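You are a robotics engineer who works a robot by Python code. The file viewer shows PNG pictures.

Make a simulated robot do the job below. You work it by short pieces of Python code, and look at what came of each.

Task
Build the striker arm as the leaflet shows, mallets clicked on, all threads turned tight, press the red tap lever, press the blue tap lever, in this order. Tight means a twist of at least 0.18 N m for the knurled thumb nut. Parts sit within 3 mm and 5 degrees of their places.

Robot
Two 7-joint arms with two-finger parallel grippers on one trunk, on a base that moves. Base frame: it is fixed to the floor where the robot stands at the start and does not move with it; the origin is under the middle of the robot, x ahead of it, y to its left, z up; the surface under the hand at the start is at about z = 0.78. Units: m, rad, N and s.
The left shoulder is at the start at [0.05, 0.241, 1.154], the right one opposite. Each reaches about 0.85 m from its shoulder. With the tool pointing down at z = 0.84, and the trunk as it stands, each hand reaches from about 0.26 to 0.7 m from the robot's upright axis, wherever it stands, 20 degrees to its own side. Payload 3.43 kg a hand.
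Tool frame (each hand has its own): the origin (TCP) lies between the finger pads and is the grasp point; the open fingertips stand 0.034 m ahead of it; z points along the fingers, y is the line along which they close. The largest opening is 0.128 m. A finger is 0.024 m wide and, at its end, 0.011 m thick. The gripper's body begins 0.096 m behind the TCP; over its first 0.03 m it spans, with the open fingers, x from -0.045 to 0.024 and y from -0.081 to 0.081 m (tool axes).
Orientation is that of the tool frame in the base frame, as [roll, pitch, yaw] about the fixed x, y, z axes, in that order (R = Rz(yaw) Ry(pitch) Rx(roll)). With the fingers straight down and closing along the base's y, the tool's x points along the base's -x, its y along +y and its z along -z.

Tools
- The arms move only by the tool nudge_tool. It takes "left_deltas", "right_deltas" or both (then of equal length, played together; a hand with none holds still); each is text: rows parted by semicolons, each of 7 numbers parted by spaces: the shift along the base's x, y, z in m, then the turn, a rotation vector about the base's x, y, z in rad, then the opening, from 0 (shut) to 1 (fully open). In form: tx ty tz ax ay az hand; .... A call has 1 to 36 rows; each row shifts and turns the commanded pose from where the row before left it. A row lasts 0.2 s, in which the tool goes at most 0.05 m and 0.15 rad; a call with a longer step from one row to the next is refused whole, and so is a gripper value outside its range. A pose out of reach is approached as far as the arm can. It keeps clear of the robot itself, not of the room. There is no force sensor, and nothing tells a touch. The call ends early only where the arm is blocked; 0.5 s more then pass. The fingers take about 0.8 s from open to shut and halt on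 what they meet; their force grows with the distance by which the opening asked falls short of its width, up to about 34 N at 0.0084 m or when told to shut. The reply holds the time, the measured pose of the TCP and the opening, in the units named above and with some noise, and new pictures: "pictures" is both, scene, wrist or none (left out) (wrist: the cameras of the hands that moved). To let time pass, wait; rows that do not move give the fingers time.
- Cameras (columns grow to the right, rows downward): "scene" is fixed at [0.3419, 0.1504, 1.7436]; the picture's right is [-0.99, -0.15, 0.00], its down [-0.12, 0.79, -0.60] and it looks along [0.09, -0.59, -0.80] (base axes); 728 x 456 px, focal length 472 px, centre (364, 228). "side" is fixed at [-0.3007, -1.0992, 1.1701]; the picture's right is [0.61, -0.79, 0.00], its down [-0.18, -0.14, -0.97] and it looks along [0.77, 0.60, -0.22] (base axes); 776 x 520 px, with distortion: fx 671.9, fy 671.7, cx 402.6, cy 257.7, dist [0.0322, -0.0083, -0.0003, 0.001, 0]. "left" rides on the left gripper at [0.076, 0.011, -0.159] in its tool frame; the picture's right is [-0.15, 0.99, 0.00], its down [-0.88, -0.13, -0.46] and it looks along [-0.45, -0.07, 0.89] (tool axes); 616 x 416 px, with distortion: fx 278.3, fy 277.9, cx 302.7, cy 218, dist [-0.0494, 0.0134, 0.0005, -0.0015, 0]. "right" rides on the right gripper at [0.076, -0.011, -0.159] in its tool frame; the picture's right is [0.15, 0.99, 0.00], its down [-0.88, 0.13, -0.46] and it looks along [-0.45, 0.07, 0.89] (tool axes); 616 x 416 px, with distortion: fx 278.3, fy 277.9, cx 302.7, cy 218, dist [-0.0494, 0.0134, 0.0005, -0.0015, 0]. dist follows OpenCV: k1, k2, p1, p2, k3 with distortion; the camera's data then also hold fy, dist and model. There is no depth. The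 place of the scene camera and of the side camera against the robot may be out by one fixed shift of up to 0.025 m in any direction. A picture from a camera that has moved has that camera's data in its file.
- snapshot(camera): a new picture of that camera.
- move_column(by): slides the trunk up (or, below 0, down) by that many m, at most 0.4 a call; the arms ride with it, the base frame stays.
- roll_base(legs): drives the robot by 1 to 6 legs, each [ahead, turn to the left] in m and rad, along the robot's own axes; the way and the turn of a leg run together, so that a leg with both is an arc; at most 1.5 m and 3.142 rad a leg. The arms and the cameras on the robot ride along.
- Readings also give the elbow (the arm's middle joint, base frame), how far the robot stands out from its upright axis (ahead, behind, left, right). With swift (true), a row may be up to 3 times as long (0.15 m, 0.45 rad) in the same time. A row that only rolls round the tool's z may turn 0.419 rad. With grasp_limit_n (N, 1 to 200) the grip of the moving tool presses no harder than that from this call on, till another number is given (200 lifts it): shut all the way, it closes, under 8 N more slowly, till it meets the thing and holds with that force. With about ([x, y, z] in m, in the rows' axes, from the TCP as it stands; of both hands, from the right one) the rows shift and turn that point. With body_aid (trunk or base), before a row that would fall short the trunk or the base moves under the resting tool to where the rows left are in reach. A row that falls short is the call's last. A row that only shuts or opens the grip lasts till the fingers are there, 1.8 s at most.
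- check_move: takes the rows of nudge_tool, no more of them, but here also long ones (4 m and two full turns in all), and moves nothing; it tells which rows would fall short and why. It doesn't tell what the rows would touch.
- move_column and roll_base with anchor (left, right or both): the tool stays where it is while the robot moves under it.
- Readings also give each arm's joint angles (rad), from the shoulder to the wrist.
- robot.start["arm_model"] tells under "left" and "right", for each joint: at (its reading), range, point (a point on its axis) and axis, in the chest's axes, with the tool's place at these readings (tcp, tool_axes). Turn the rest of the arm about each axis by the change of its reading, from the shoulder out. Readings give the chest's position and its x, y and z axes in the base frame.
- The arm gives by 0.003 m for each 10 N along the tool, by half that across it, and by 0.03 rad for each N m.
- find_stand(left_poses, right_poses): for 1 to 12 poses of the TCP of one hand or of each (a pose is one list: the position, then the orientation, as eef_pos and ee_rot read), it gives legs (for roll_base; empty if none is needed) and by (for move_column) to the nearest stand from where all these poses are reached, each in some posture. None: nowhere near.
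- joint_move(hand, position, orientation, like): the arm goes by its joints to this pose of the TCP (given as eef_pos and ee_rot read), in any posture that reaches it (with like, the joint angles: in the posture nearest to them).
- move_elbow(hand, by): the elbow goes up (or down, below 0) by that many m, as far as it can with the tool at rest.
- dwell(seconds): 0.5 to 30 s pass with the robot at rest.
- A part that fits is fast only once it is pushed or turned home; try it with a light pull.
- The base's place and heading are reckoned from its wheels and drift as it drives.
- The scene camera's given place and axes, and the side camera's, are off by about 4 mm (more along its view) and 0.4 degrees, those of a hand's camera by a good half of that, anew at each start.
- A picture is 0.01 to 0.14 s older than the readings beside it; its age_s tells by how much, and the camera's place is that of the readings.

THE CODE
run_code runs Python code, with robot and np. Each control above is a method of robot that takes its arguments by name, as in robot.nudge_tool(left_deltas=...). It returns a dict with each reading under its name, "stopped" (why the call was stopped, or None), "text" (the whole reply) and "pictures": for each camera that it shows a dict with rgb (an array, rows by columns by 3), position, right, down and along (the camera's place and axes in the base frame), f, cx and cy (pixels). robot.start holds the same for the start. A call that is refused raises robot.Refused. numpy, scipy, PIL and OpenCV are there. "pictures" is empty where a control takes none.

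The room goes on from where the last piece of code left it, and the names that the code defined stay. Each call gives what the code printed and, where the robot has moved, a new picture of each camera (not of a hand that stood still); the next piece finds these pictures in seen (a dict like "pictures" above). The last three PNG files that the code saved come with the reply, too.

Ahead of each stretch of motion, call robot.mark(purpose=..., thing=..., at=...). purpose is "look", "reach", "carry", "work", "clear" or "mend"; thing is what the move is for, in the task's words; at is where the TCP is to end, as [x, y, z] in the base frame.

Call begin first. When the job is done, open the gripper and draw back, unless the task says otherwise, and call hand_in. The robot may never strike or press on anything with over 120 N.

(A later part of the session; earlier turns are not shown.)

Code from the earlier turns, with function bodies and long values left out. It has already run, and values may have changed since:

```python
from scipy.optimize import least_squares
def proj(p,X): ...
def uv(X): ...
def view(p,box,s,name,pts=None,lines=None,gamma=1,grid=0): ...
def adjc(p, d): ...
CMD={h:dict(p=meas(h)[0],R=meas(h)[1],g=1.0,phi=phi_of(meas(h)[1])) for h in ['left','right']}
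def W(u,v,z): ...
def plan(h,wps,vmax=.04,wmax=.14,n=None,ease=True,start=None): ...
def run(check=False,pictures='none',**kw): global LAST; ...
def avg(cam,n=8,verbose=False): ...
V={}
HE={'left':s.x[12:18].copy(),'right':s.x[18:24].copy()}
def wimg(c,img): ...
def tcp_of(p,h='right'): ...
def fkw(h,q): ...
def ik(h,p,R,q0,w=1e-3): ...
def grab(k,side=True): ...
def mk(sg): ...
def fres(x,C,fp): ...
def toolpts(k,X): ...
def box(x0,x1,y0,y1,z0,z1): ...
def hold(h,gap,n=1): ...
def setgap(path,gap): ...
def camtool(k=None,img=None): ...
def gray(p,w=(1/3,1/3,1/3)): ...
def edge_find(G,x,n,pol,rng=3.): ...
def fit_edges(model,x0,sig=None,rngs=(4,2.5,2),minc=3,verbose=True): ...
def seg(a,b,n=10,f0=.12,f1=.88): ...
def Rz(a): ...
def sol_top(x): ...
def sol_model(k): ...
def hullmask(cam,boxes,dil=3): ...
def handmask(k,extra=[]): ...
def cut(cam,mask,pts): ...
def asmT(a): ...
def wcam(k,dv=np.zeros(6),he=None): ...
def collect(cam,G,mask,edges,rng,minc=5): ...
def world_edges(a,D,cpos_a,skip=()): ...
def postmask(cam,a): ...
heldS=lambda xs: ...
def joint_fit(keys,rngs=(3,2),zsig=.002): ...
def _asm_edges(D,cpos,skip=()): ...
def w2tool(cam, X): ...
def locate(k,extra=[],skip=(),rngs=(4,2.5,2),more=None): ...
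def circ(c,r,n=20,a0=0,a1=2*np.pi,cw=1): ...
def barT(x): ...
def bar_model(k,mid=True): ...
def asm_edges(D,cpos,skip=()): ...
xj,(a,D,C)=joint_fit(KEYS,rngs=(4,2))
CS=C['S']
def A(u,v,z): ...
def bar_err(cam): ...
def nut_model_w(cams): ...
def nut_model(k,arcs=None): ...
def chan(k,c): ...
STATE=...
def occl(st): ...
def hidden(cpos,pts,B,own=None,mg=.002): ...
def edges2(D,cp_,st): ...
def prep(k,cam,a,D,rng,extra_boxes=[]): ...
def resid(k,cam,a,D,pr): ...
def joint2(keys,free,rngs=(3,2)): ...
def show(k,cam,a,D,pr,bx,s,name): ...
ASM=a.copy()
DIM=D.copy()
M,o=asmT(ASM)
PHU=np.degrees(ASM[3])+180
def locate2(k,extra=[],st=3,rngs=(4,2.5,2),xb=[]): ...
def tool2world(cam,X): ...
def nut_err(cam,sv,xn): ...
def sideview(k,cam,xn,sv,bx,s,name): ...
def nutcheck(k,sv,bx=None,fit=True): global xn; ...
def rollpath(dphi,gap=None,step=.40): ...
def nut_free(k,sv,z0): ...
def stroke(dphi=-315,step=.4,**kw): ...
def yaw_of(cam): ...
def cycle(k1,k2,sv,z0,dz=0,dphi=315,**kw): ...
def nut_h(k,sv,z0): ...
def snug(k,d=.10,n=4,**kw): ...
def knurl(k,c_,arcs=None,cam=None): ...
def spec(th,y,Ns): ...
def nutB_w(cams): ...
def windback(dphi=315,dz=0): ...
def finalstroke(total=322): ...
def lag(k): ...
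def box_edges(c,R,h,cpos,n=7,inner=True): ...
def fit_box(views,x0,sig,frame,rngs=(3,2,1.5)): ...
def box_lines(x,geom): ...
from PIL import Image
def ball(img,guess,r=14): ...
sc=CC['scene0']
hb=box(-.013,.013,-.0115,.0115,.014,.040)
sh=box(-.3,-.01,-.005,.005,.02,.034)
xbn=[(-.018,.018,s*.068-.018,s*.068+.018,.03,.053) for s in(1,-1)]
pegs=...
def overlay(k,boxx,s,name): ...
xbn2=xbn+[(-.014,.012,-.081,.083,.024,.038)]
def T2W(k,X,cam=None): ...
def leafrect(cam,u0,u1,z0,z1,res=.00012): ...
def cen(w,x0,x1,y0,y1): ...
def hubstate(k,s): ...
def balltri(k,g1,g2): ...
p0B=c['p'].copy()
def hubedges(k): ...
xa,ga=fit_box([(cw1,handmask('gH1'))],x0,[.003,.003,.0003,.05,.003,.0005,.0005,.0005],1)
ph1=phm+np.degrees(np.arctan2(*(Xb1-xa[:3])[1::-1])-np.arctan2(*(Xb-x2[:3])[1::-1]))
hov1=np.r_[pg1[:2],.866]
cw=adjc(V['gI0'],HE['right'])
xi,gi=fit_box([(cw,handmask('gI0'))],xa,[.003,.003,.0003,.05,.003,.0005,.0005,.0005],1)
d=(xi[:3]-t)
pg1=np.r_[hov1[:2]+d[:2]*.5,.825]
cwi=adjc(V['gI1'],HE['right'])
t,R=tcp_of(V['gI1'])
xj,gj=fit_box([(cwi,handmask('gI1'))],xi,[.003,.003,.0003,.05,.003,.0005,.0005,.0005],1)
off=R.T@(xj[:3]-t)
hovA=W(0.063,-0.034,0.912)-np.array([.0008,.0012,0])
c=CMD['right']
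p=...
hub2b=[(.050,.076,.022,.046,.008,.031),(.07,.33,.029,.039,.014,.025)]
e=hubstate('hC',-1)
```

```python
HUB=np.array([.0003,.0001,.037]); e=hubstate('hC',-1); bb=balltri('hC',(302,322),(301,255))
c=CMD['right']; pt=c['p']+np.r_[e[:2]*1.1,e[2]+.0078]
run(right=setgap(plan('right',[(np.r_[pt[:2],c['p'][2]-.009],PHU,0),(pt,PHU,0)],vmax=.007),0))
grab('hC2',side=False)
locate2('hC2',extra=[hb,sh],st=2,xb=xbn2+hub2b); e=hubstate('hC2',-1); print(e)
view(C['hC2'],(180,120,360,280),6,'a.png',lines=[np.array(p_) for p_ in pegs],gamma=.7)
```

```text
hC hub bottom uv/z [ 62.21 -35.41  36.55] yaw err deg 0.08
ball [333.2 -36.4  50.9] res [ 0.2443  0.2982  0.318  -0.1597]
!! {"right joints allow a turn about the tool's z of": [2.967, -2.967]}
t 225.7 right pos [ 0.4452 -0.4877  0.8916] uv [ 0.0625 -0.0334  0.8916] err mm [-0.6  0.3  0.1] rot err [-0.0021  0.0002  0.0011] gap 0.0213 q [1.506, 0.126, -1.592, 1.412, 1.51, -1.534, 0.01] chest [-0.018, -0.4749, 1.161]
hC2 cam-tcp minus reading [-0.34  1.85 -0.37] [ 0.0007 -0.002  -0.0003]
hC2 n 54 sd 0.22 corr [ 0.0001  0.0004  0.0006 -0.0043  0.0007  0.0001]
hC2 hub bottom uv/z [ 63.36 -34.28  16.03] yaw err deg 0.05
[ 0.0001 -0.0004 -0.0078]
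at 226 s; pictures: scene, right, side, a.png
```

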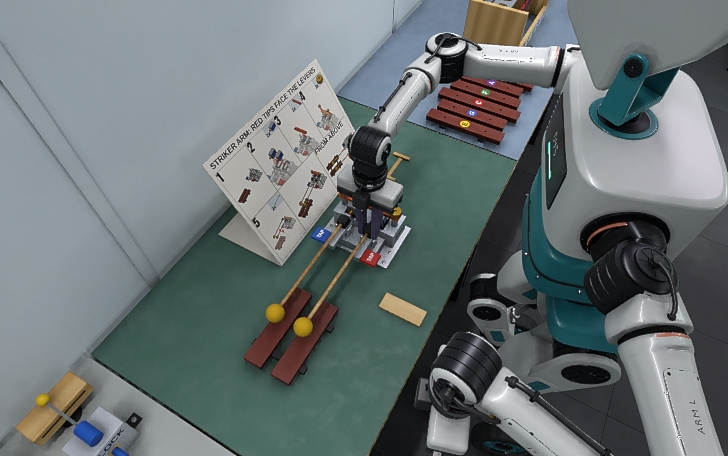

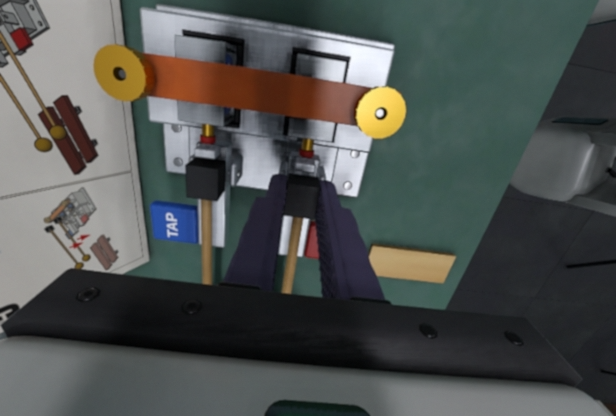

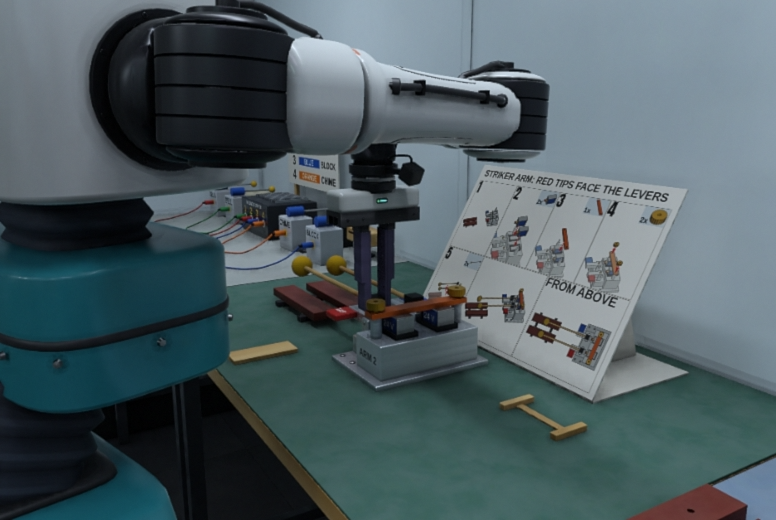

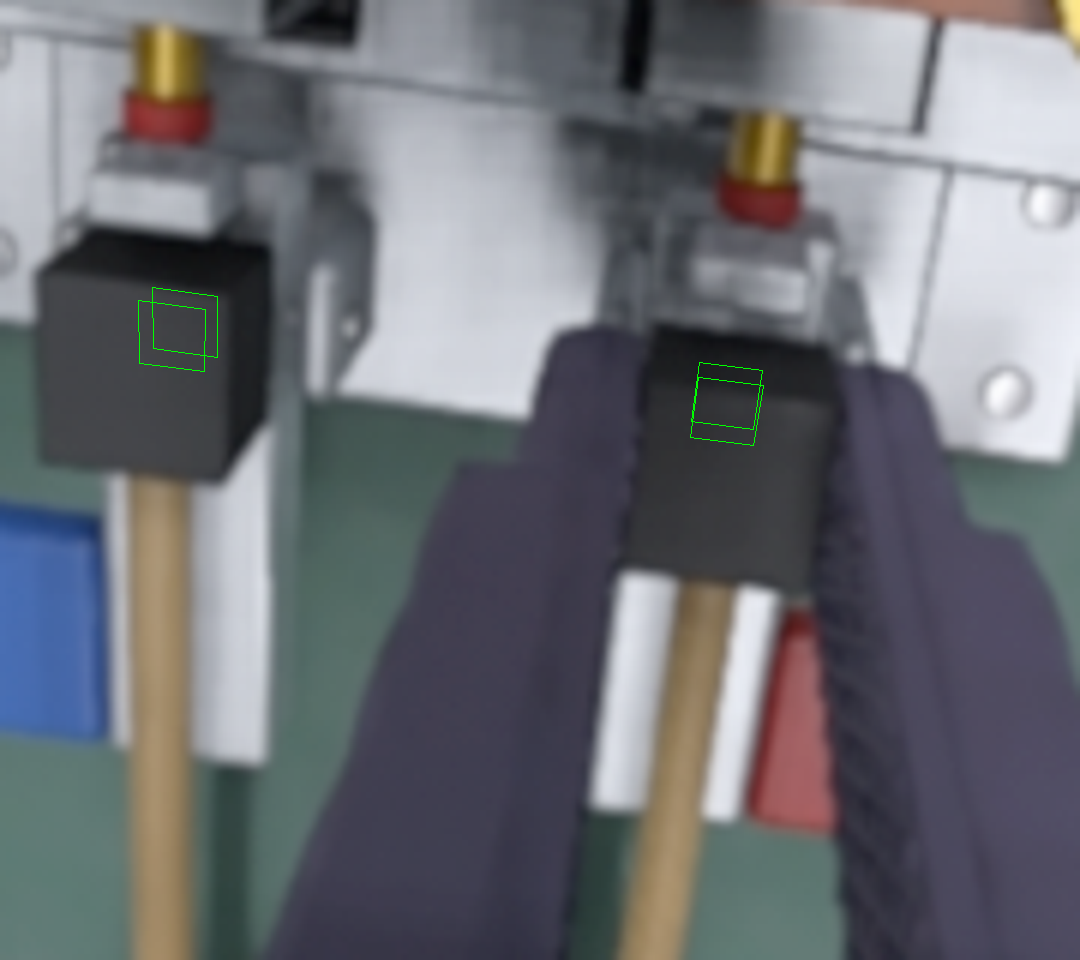

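```python
c=CMD['right']; p0A=c['p']+np.r_[e[:2]*.9,0]; zA=p0A[2]+e[2]
robot.mark(purpose='work',thing='mallet',at=[float(p0A[0]),float(p0A[1]),float(zA)])
zs=np.linspace(p0A[2],zA-.0025,7)[1:]
run(right=[(np.r_[p0A[:2],z],PHU,0) for z in zs])
grab('hC3',side=False); locate2('hC3',extra=[hb,sh],st=2,xb=xbn2+hub2b); e=hubstate('hC3',-1); hubedges('hC3')
if abs(e[2])<.0012:
    run(right=[(np.r_[p0A[:2],zA+d],PHU,0) for d in(-.0045,-.0065,-.008,-.008)])
    grab('hC4',side=False); locate2('hC4',extra=[hb,sh],st=2,xb=xbn2+hub2b); e=hubstate('hC4',-1); hubedges('hC4')
    run(right=[(np.r_[p0A[:2],zA+d],PHU,0) for d in(-.005,-.002,.0005,.0028)])
    grab('hC5'); V['hC5_scene']=avg('scene',6); locate2('hC5',extra=[hb,sh],st=2,xb=xbn2+hub2b); e=hubstate('hC5',-1); hubedges('hC5')
    bb=balltri('hC5',(303,328),(301,271))
    view(C['hC5'],(180,120,360,280),6,'a.png',gamma=.7)
```

```text
!! {"right joints allow a turn about the tool's z of": [2.967, -2.967]}
t 227.2 right pos [ 0.4455 -0.4873  0.884 ] uv [ 0.063  -0.0333  0.884 ] err mm [-0.4  1.1  2.9] rot err [-0.0011 -0.0002  0.0011] gap 0.0213 q [1.511, 0.127, -1.618, 1.41, 1.52, -1.508, 0.009] chest [-0.0177, -0.4737, 1.1583]
hC3 cam-tcp minus reading [-0.23  0.77 -0.53] [ 0.0011 -0.004   0.0006]
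hC3 n 54 sd 0.3 corr [ 0.0003  0.0003 -0.0002 -0.0016  0.0029 -0.0007]
hC3 hub bottom uv/z [ 63.3  -34.     7.67] yaw err deg 0.06
hC3 hub edges [(-15.1, -0.34), (-13.4, 0.38), (-11.1, -9.44), (-9.4, 0.4), (12.2, -1.46), (18.9, 5.42)]
!! {"right joints allow a turn about the tool's z of": [2.967, -2.967]}
t 228.0 right pos [ 0.4455 -0.4872  0.884 ] uv [ 0.0631 -0.0333  0.884 ] err mm [-0.4  1.2  8.4] rot err [-0.0011 -0.0002  0.0011] gap 0.0213 q [1.51, 0.126, -1.616, 1.407, 1.518, -1.508, 0.007] chest [-0.019, -0.4756, 1.158]
hC4 cam-tcp minus reading [-0.28  0.74 -0.54] [ 0.0009 -0.0043  0.0005]
hC4 n 54 sd 0.26 corr [ 0.0003  0.0003 -0.0002 -0.0015  0.0028 -0.0006]
hC4 hub bottom uv/z [ 63.3  -33.99   7.63] yaw err deg 0.06
hC4 hub edges [(-15.1, -0.36), (-13.4, 0.33), (-11.1, -9.4), (-9.4, 0.43), (12.2, -1.49), (18.9, 5.16)]
!! {"right joints allow a turn about the tool's z of": [2.967, -2.967]}
t 229.0 right pos [ 0.4456 -0.4872  0.884 ] uv [ 0.0631 -0.0332  0.884 ] err mm [-0.3  1.2 -2.4] rot err [-0.0011 -0.0002  0.0011] gap 0.0213 q [1.511, 0.127, -1.614, 1.412, 1.518, -1.511, 0.01] chest [-0.0178, -0.4749, 1.1581]
hC5 cam-tcp minus reading [-0.37  0.7  -0.58] [ 0.0007 -0.0031  0.0006]
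hC5 n 54 sd 0.28 corr [ 0.0003  0.0003 -0.0002 -0.0012  0.0027 -0.0007]
hC5 hub bottom uv/z [ 63.31 -33.99   7.66] yaw err deg 0.06
hC5 hub edges [(-15.1, -0.37), (-13.4, 0.35), (-11.1, -9.49), (-9.4, 0.45), (12.3, -1.5), (18.9, 5.51)]
ball [334.4 -35.2  22.3] res [ 0.1482  0.1771  0.188  -0.0919]
at 229 s; pictures: scene, right, side, a.png
```

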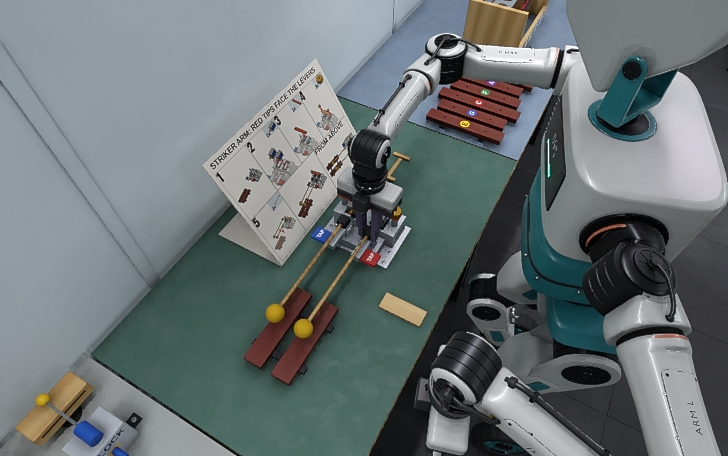

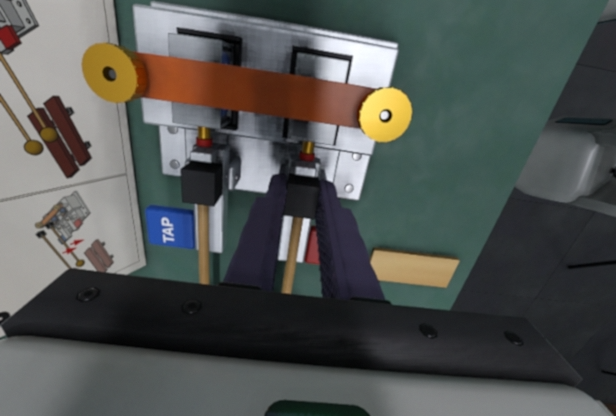

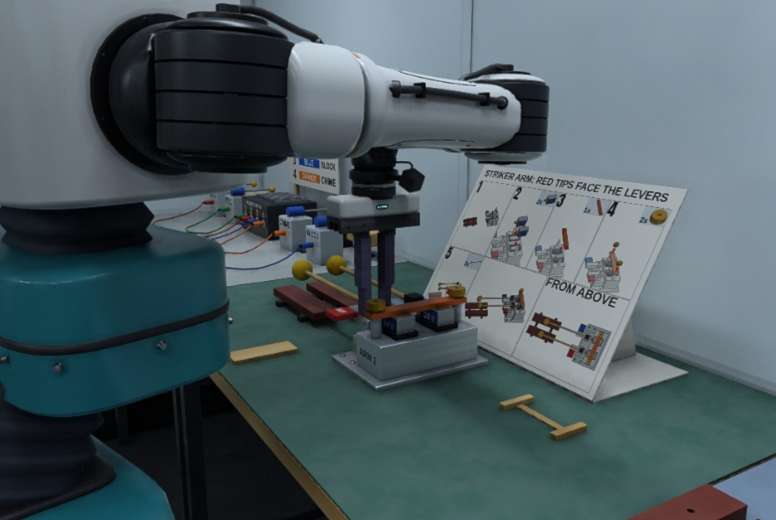

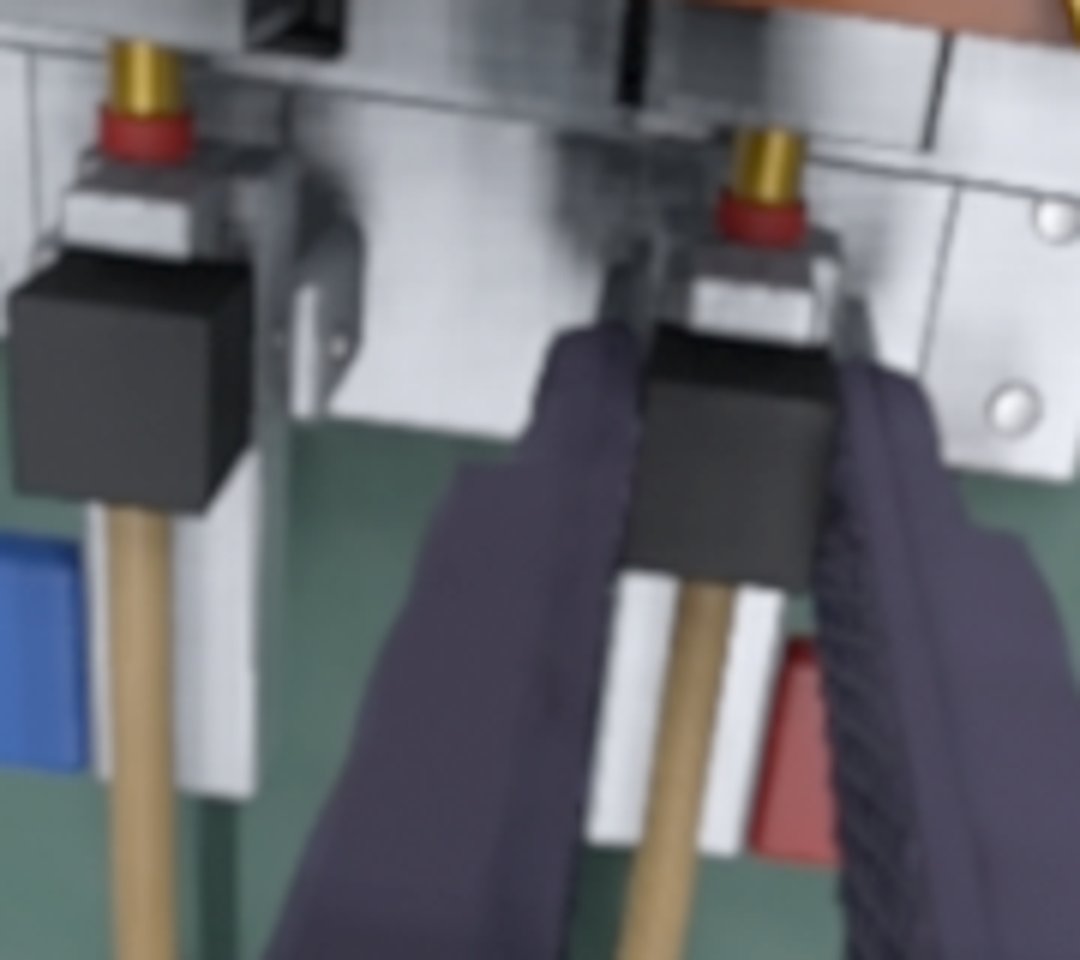

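```python
import copy
ks=['hB','hB2','hB5','hB8','hC','hC2','hC5']
locate2('hB8',extra=[hb,sh],st=2,xb=xbn2+hub2b)
def barres(D,prs):
    out=[]
    for k,(cp_,(t,nn,ok,bw)),sel in prs:
        X=np.concatenate([e_[1] for e_ in edges2(D,cp_,3)])@M.T+o
        out.append(((proj(C[k],X[sel])-t[sel])*nn[sel]).sum(1))
    return np.concatenate(out)
D=dict(DIM); names=['bu','byaw','bz','bw']
for rng in (4,2.5,2):
    prs=[]
    for k in ks:
        STATE[k]=3; pr=prep(k,C[k],ASM,D,rng,xbn); STATE[k]=2
        nm=np.concatenate([[e_[0]]*len(e_[1]) for e_ in edges2(D,pr[0],3)]); prs.append((k,pr,(nm=='bar')&pr[1][2]))
    x0_=np.array([D[n] for n in names]); pri=np.array([0,0,DIM['bz'],DIM['bw']])
    r=least_squares(lambda x:np.r_[barres({**D,**dict(zip(names,x))},prs)/.3,(x-pri)/[.005,.05,.003,.001]],x0_,loss='soft_l1',x_scale=.001)
    D.update(zip(names,r.x))
print({n:round(D[n]*1e3,2) for n in names},barres(D,prs).std(),len(barres(D,prs)))
bar_l=[l@M.T+o for l in box(-.0105,.0105,-.08,.08,.0262,.0342)]
circ=lambda v,r,z:np.array([A(r*np.cos(a),v+r*np.sin(a),z) for a in np.linspace(0,2*np.pi,40)])
L=bar_l+[circ(s*.068,.015,.0514) for s in(1,-1)]+[circ(s*.068,.003,.048) for s in(1,-1)]
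view(C['hC5'],(70,0,420,160),4,'a.png',lines=L,gamma=.8)
view(C['hB8'],(210,20,560,180),4,'b.png',lines=L,gamma=.8)
view(wimg(CS,V['hB8_side']),(350,275,480,350),10,'c.png',lines=bar_l,gamma=.7)
```

```text
hB8 n 65 sd 0.18 corr [ 0.0006  0.0003  0.0007 -0.0048  0.0019 -0.0021]
{'bu': np.float64(-0.65), 'byaw': np.float64(-3.94), 'bz': np.float64(37.85), 'bw': np.float64(10.85)} 0.30139375871119267 238
at 229 s; pictures: a.png, b.png, c.png
```

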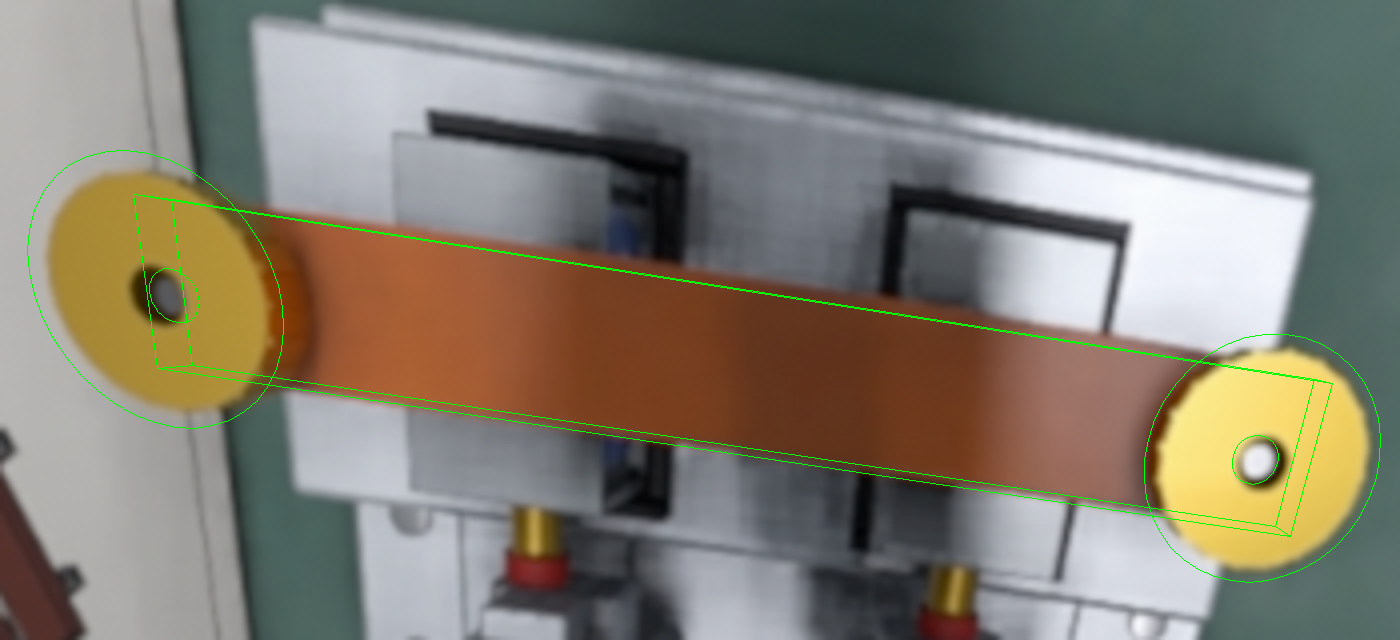

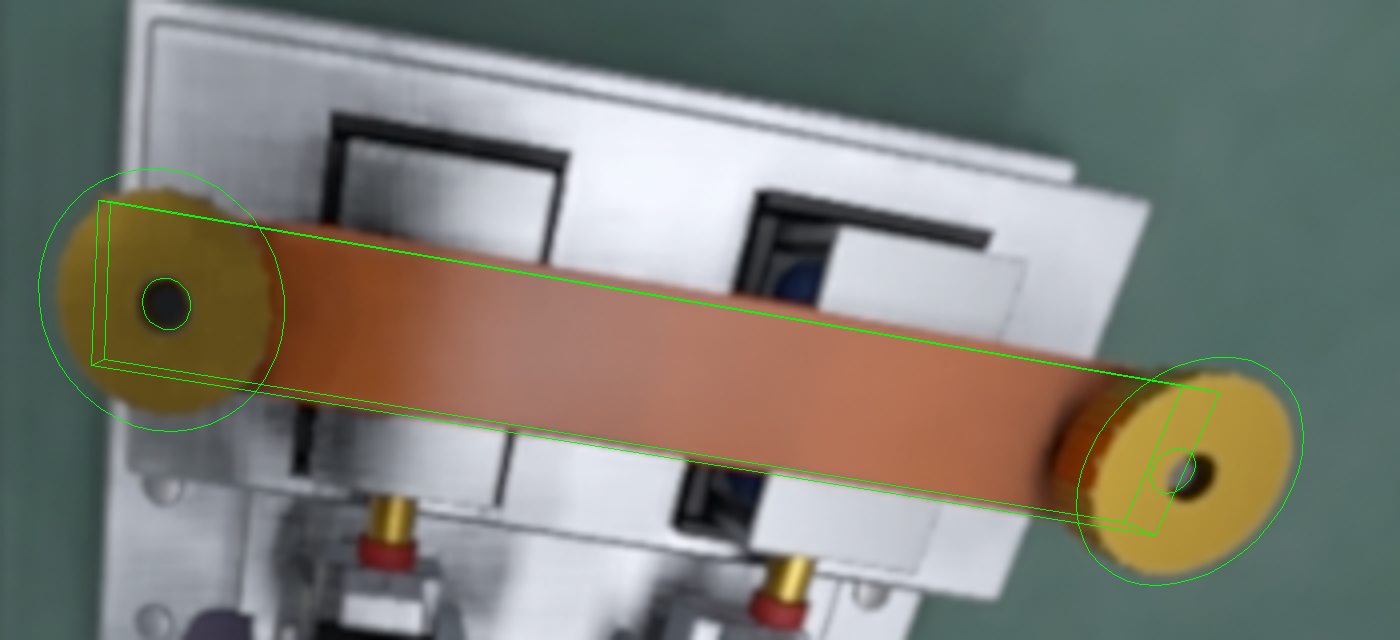

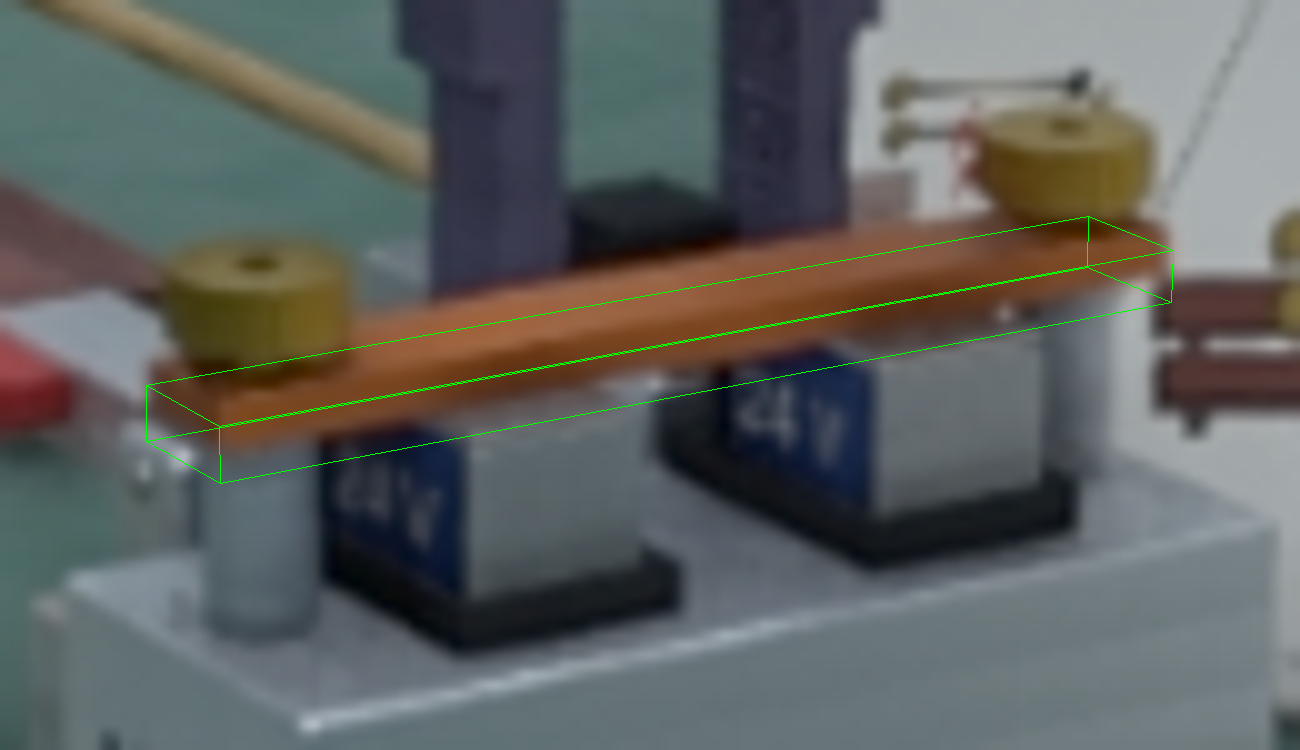

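```python
def xyl(z,u0=.238,u1=.428,w=.021): return [np.array([W(u0,s*.034-w,z),W(u1,s*.034-w,z),W(u1,s*.034+w,z),W(u0,s*.034+w,z),W(u0,s*.034-w,z)]) for s in(1,-1)]
view(wimg(CS,V['hB_side']),(265,270,375,335),11,'a.png',lines=xyl(.81),gamma=.7)
view(wimg(sc,V['hB_scene']),(235,275,350,395),8,'b.png',lines=xyl(.81),gamma=.7)
pad=[np.array([A(.096,s*.045,.008),A(.13,s*.045,.008),A(.13,s*.086,.008),A(.096,s*.086,.008),A(.096,s*.045,.008)]) for s in(1,-1)]
i1=view(C['hB5'],(360,210,460,290),6,None,lines=pad); i2=view(C['hC5'],(130,190,230,270),6,None,lines=pad)
im=Image.new('RGB',(1200,480)); im.paste(i1,(0,0)); im.paste(i2,(600,0)); im.save('c.png')
off=np.array([.0003,.001,0])
pR=W(.114,-.067,.895)-off; pB=W(.114,.067,.895)-off
st=dict(CMD['right'])
path=[(np.r_[p0A[:2],.915],PHU,.3)]+[(W(.09,-.055,.915),PHU,.2),(pR,PHU,0),(pR-[0,0,.028],PHU,0),(pR+[0,0,.015],PHU,0),(W(.114,0,.92),PHU,0),(pB+[0,0,.015],PHU,0),(pB-[0,0,.028],PHU,0)]
run(right=path,check=True)
```

```text
8 rows: every row is in reach
at 229 s; pictures: scene, side, a.png, b.png, c.png
```

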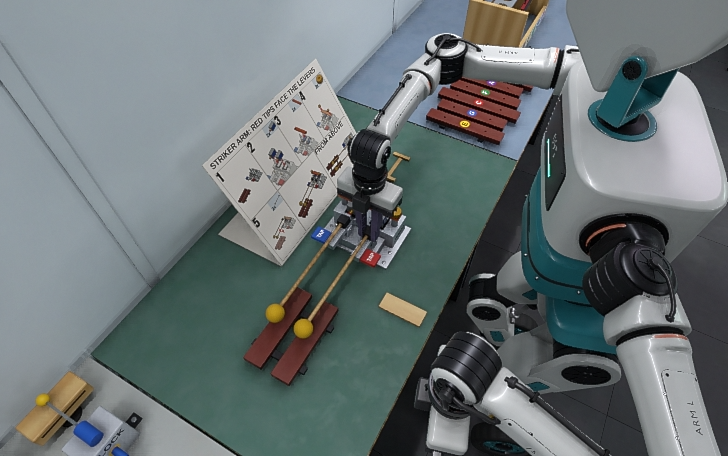

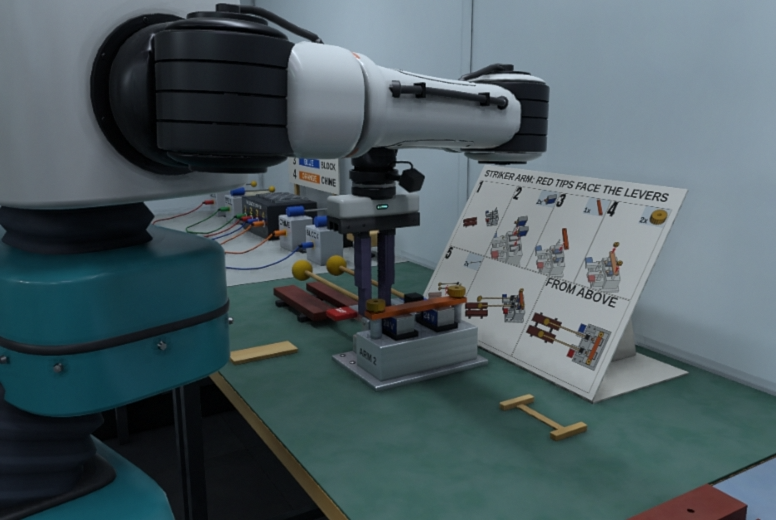

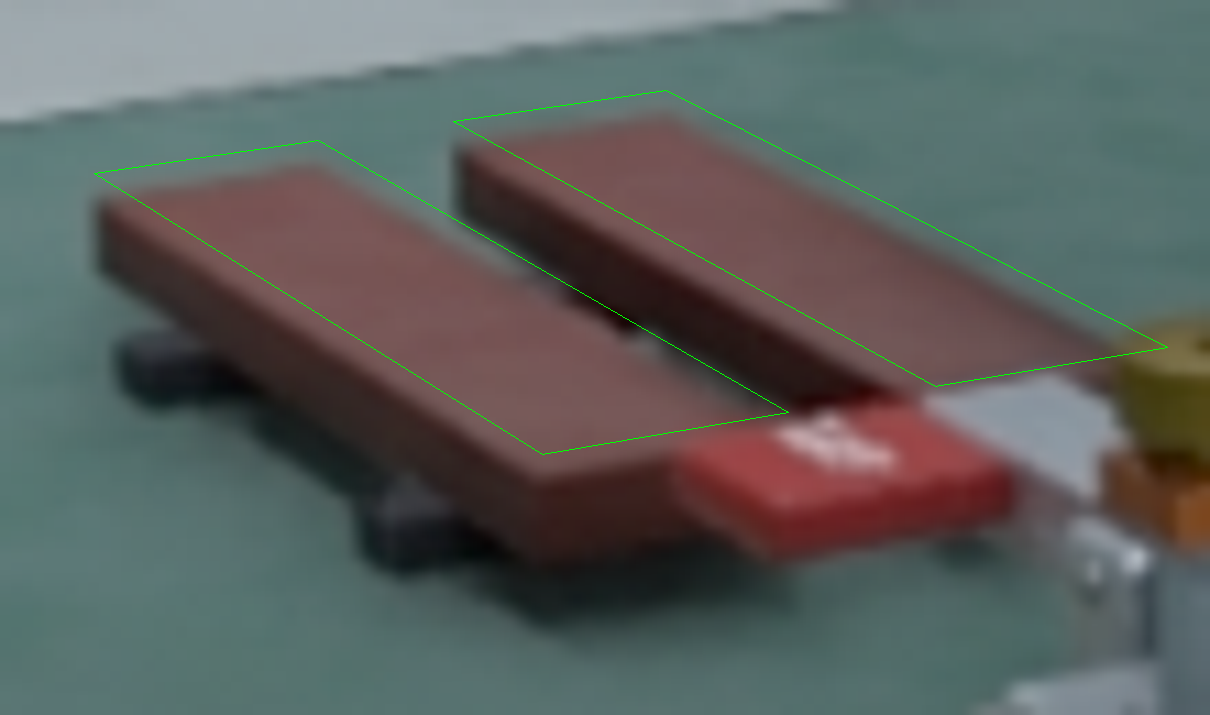

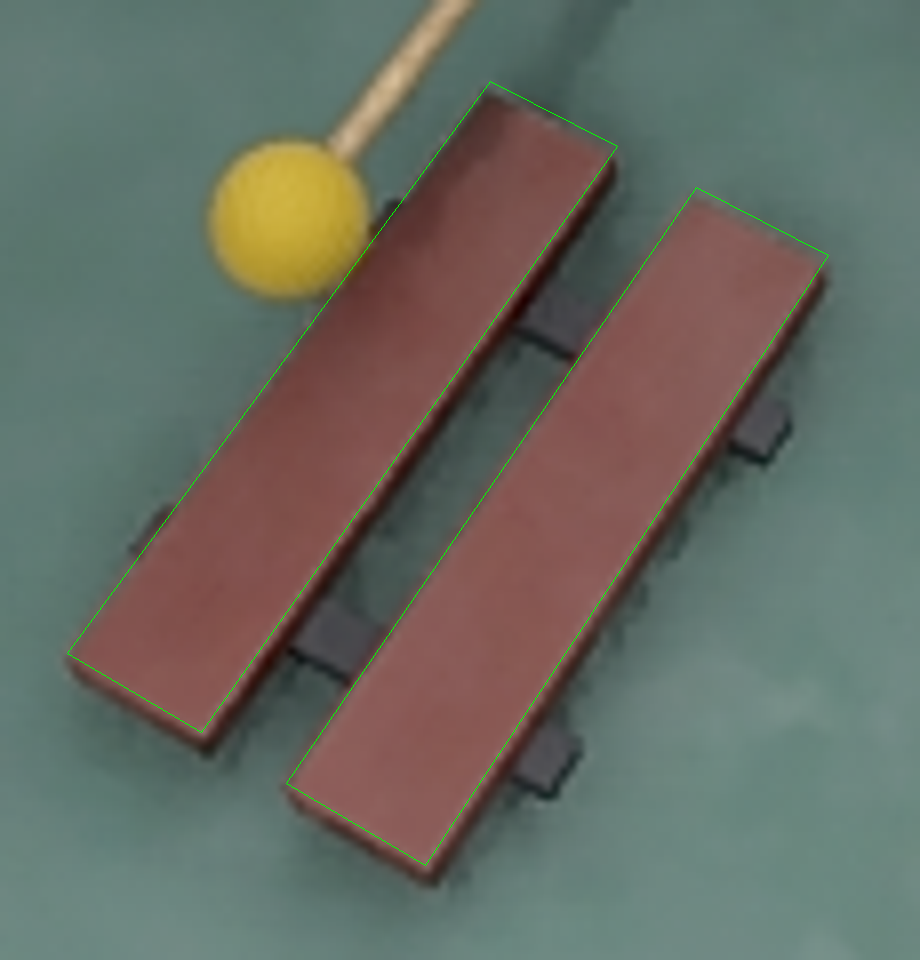

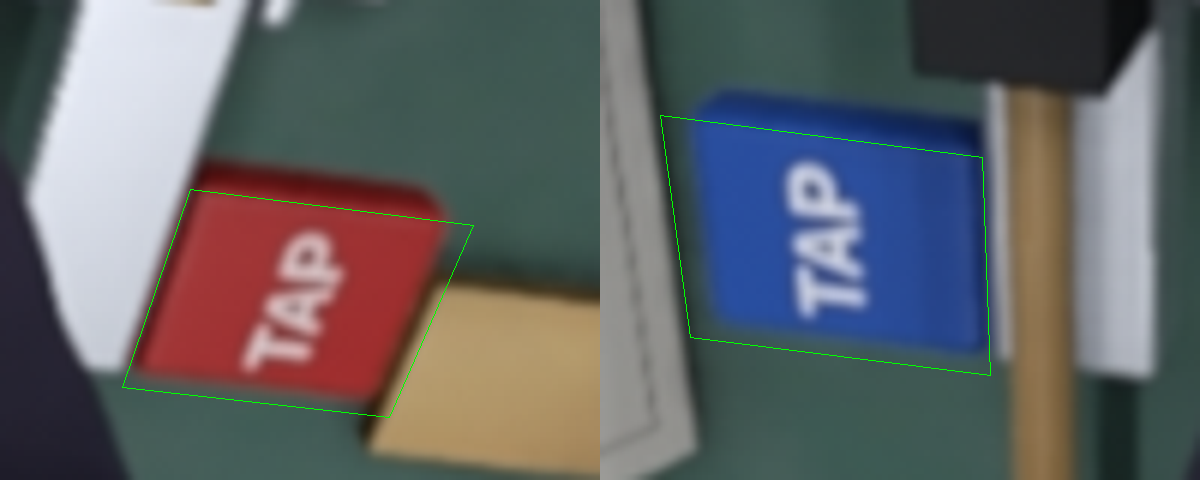

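```python
robot.mark(purpose='clear',thing='mallet',at=[float(p0A[0]),float(p0A[1]),0.91])
run(right=[(np.r_[p0A[:2],zA-.0002],PHU,0),(np.r_[p0A[:2],zA-.0002],PHU,.036/.128)])
pR=W(.113,-.066,.889)-off
robot.mark(purpose='reach',thing='red tap lever',at=[float(v) for v in pR])
g=.036/.128
path=[(np.r_[p0A[:2],.895],PHU,g),(np.r_[p0A[:2],.910],PHU,g),(W(.073,-.040,.918)-off,PHU,g*.7),(W(.090,-.052,.919)-off,PHU,g*.3),(W(.105,-.062,.915)-off,PHU,0),(W(.112,-.066,.907)-off,PHU,0),(W(.113,-.066,.897)-off,PHU,0),(pR,PHU,0)]
run(right=path)
grab('tR0'); V['tR0_scene']=avg('scene',6)
bR0=balltri('tR0',(303,328),(301,271))
view(V['tR0'],(180,80,420,300),4.5,'a.png',gamma=.7)
view(wimg(CS,V['tR0_side']),(265,245,405,345),8,'b.png',gamma=.7)
```

```text
!! {"right joints allow a turn about the tool's z of": [2.967, -2.967]}
t 229.9 right pos [ 0.4459 -0.4872  0.8845] uv [ 0.0632 -0.033   0.8845] err mm [-0.   1.2  1.1] rot err [-0.0011 -0.0002 -0.0009] gap 0.0363 q [1.51, 0.127, -1.613, 1.41, 1.517, -1.511, 0.009] chest [-0.0181, -0.4749, 1.1584]
!! {"right joints allow a turn about the tool's z of": [2.967, -2.967]}
t 232.0 right pos [ 0.4329 -0.428   0.8876] uv [ 0.1138 -0.0664  0.8876] err mm [ 0.2  1.9 -1.4] rot err [ 0.0009 -0.0031  0.0021] gap 0.0001 q [1.517, -0.042, -1.613, 1.3, 1.527, -1.517, 0.066] chest [-0.0182, -0.4749, 1.1581]
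tR0 cam-tcp minus reading [-0.02  0.85 -0.16] [0.0005 0.0014 0.0022]
ball [334.6 -35.5  22.9] res [ 0.1709  0.2042  0.2169 -0.106 ]
at 232 s; pictures: scene, right, side, a.png, b.png
```

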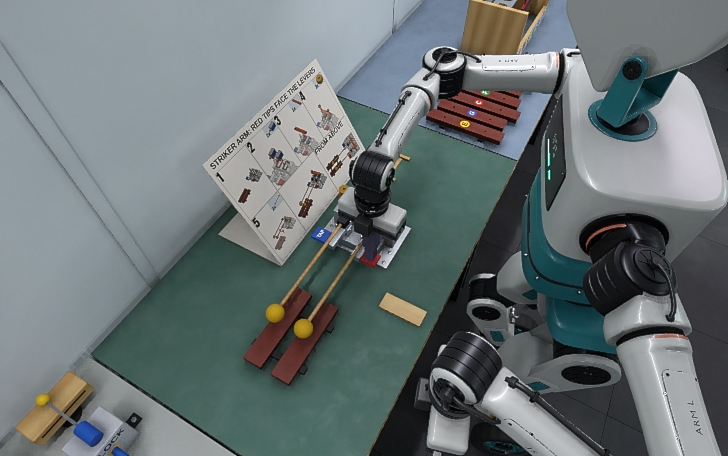

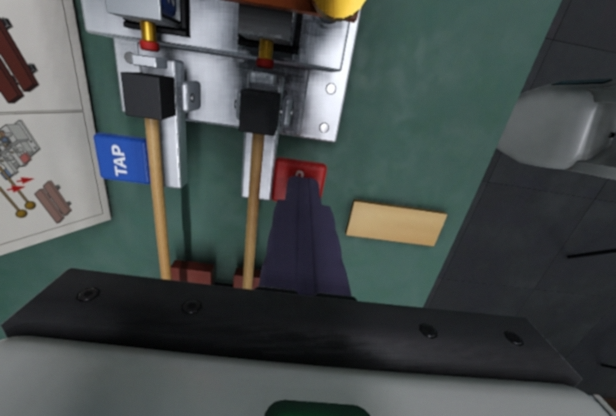

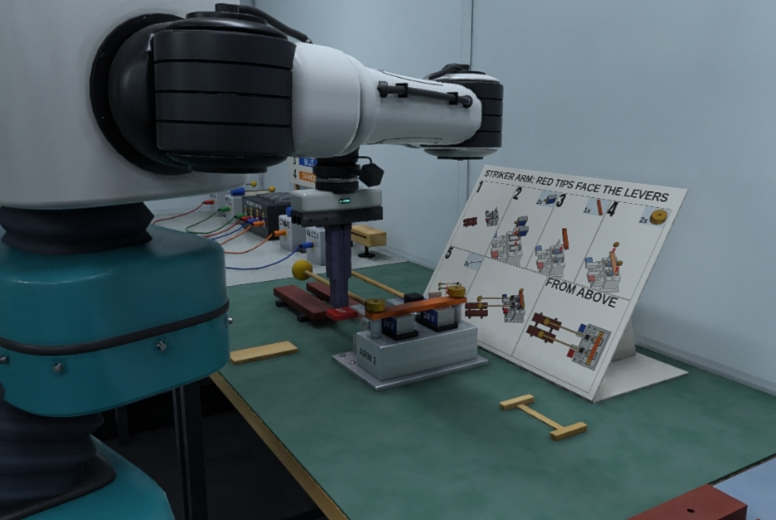

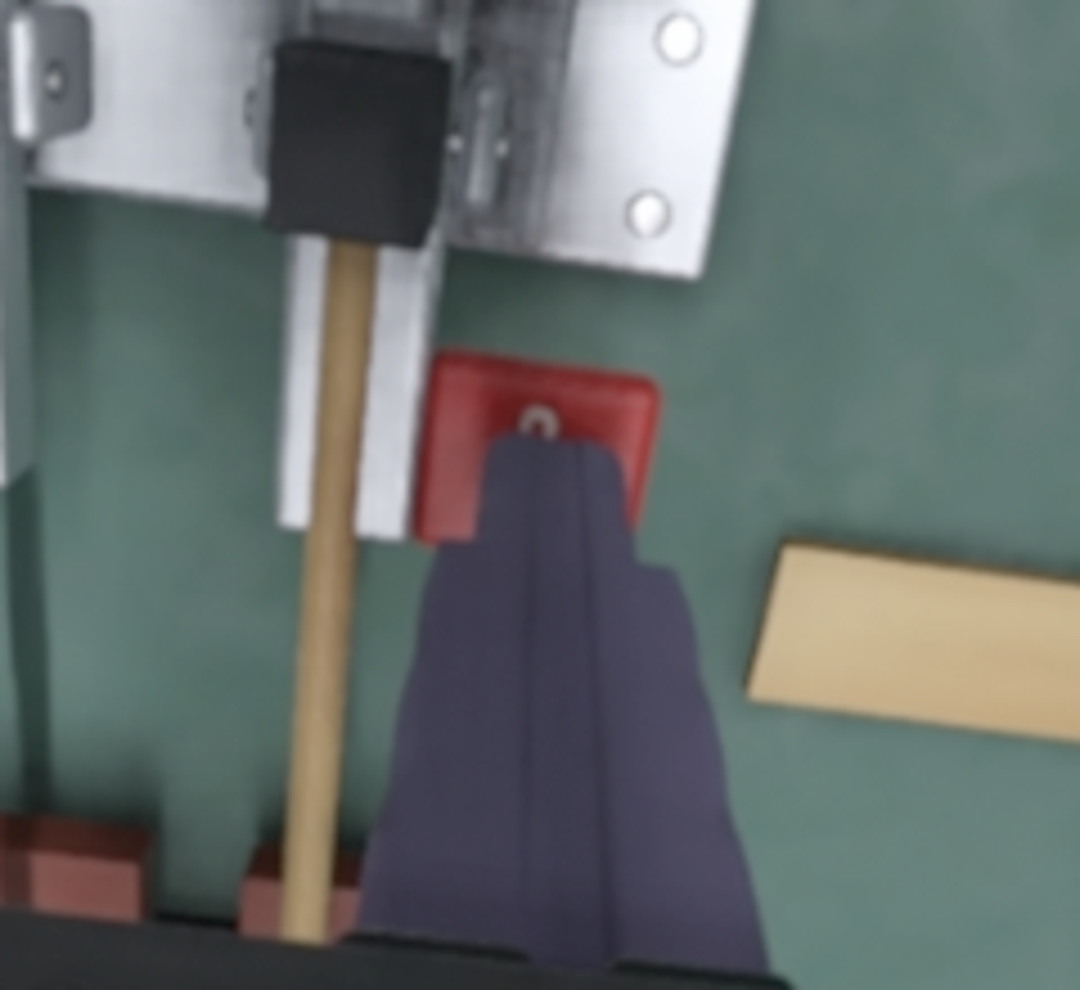

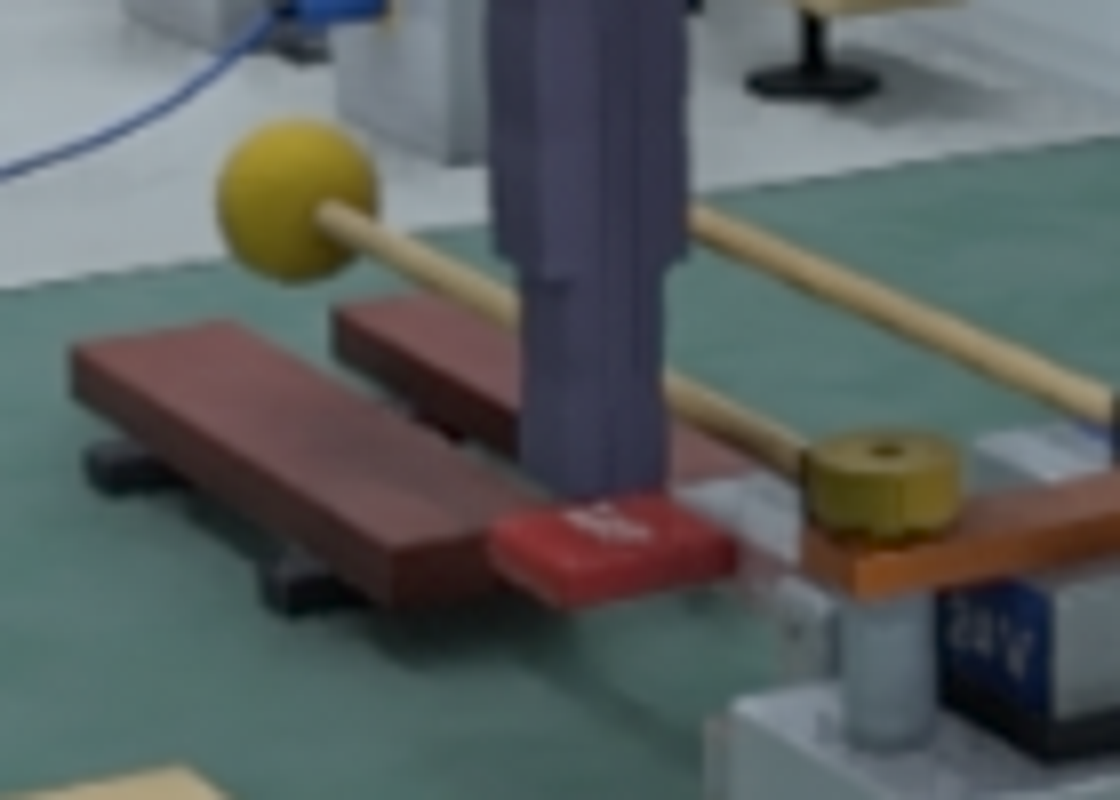

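```python
robot.mark(purpose='work',thing='red tap lever',at=[float(pR[0]),float(pR[1]),0.873])
run(right=[(np.r_[pR[:2],z],PHU,0) for z in(.885,.881,.878,.875,.872)])
grab('tR1'); V['tR1_scene']=avg('scene',6)
bR1=balltri('tR1',(305,335),(302,289)); print('ball centre z',bR1[2])
view(V['tR1'],(180,60,420,300),4,'a.png',gamma=.7)
view(wimg(CS,V['tR1_side']),(265,245,405,345),8,'b.png',gamma=.7)
```

```text
!! {"right joints allow a turn about the tool's z of": [2.967, -2.967]}
t 233.2 right pos [ 0.4325 -0.4281  0.8758] uv [ 0.1135 -0.0667  0.8758] err mm [-0.2  1.8  3.8] rot err [ 0.0024 -0.0048  0.0021] gap 0.0001 q [1.494, -0.04, -1.625, 1.299, 1.506, -1.497, 0.066] chest [-0.0183, -0.4749, 1.1586]
tR1 cam-tcp minus reading [ 0.51  0.48 -1.13] [ 0.0012 -0.0009  0.0008]
ball [335.3 -35.7  -9.4] res [ 0.2418  0.2818  0.2978 -0.1411]
ball centre z 0.8290430996418222
at 233 s; pictures: scene, right, side, a.png, b.png
```

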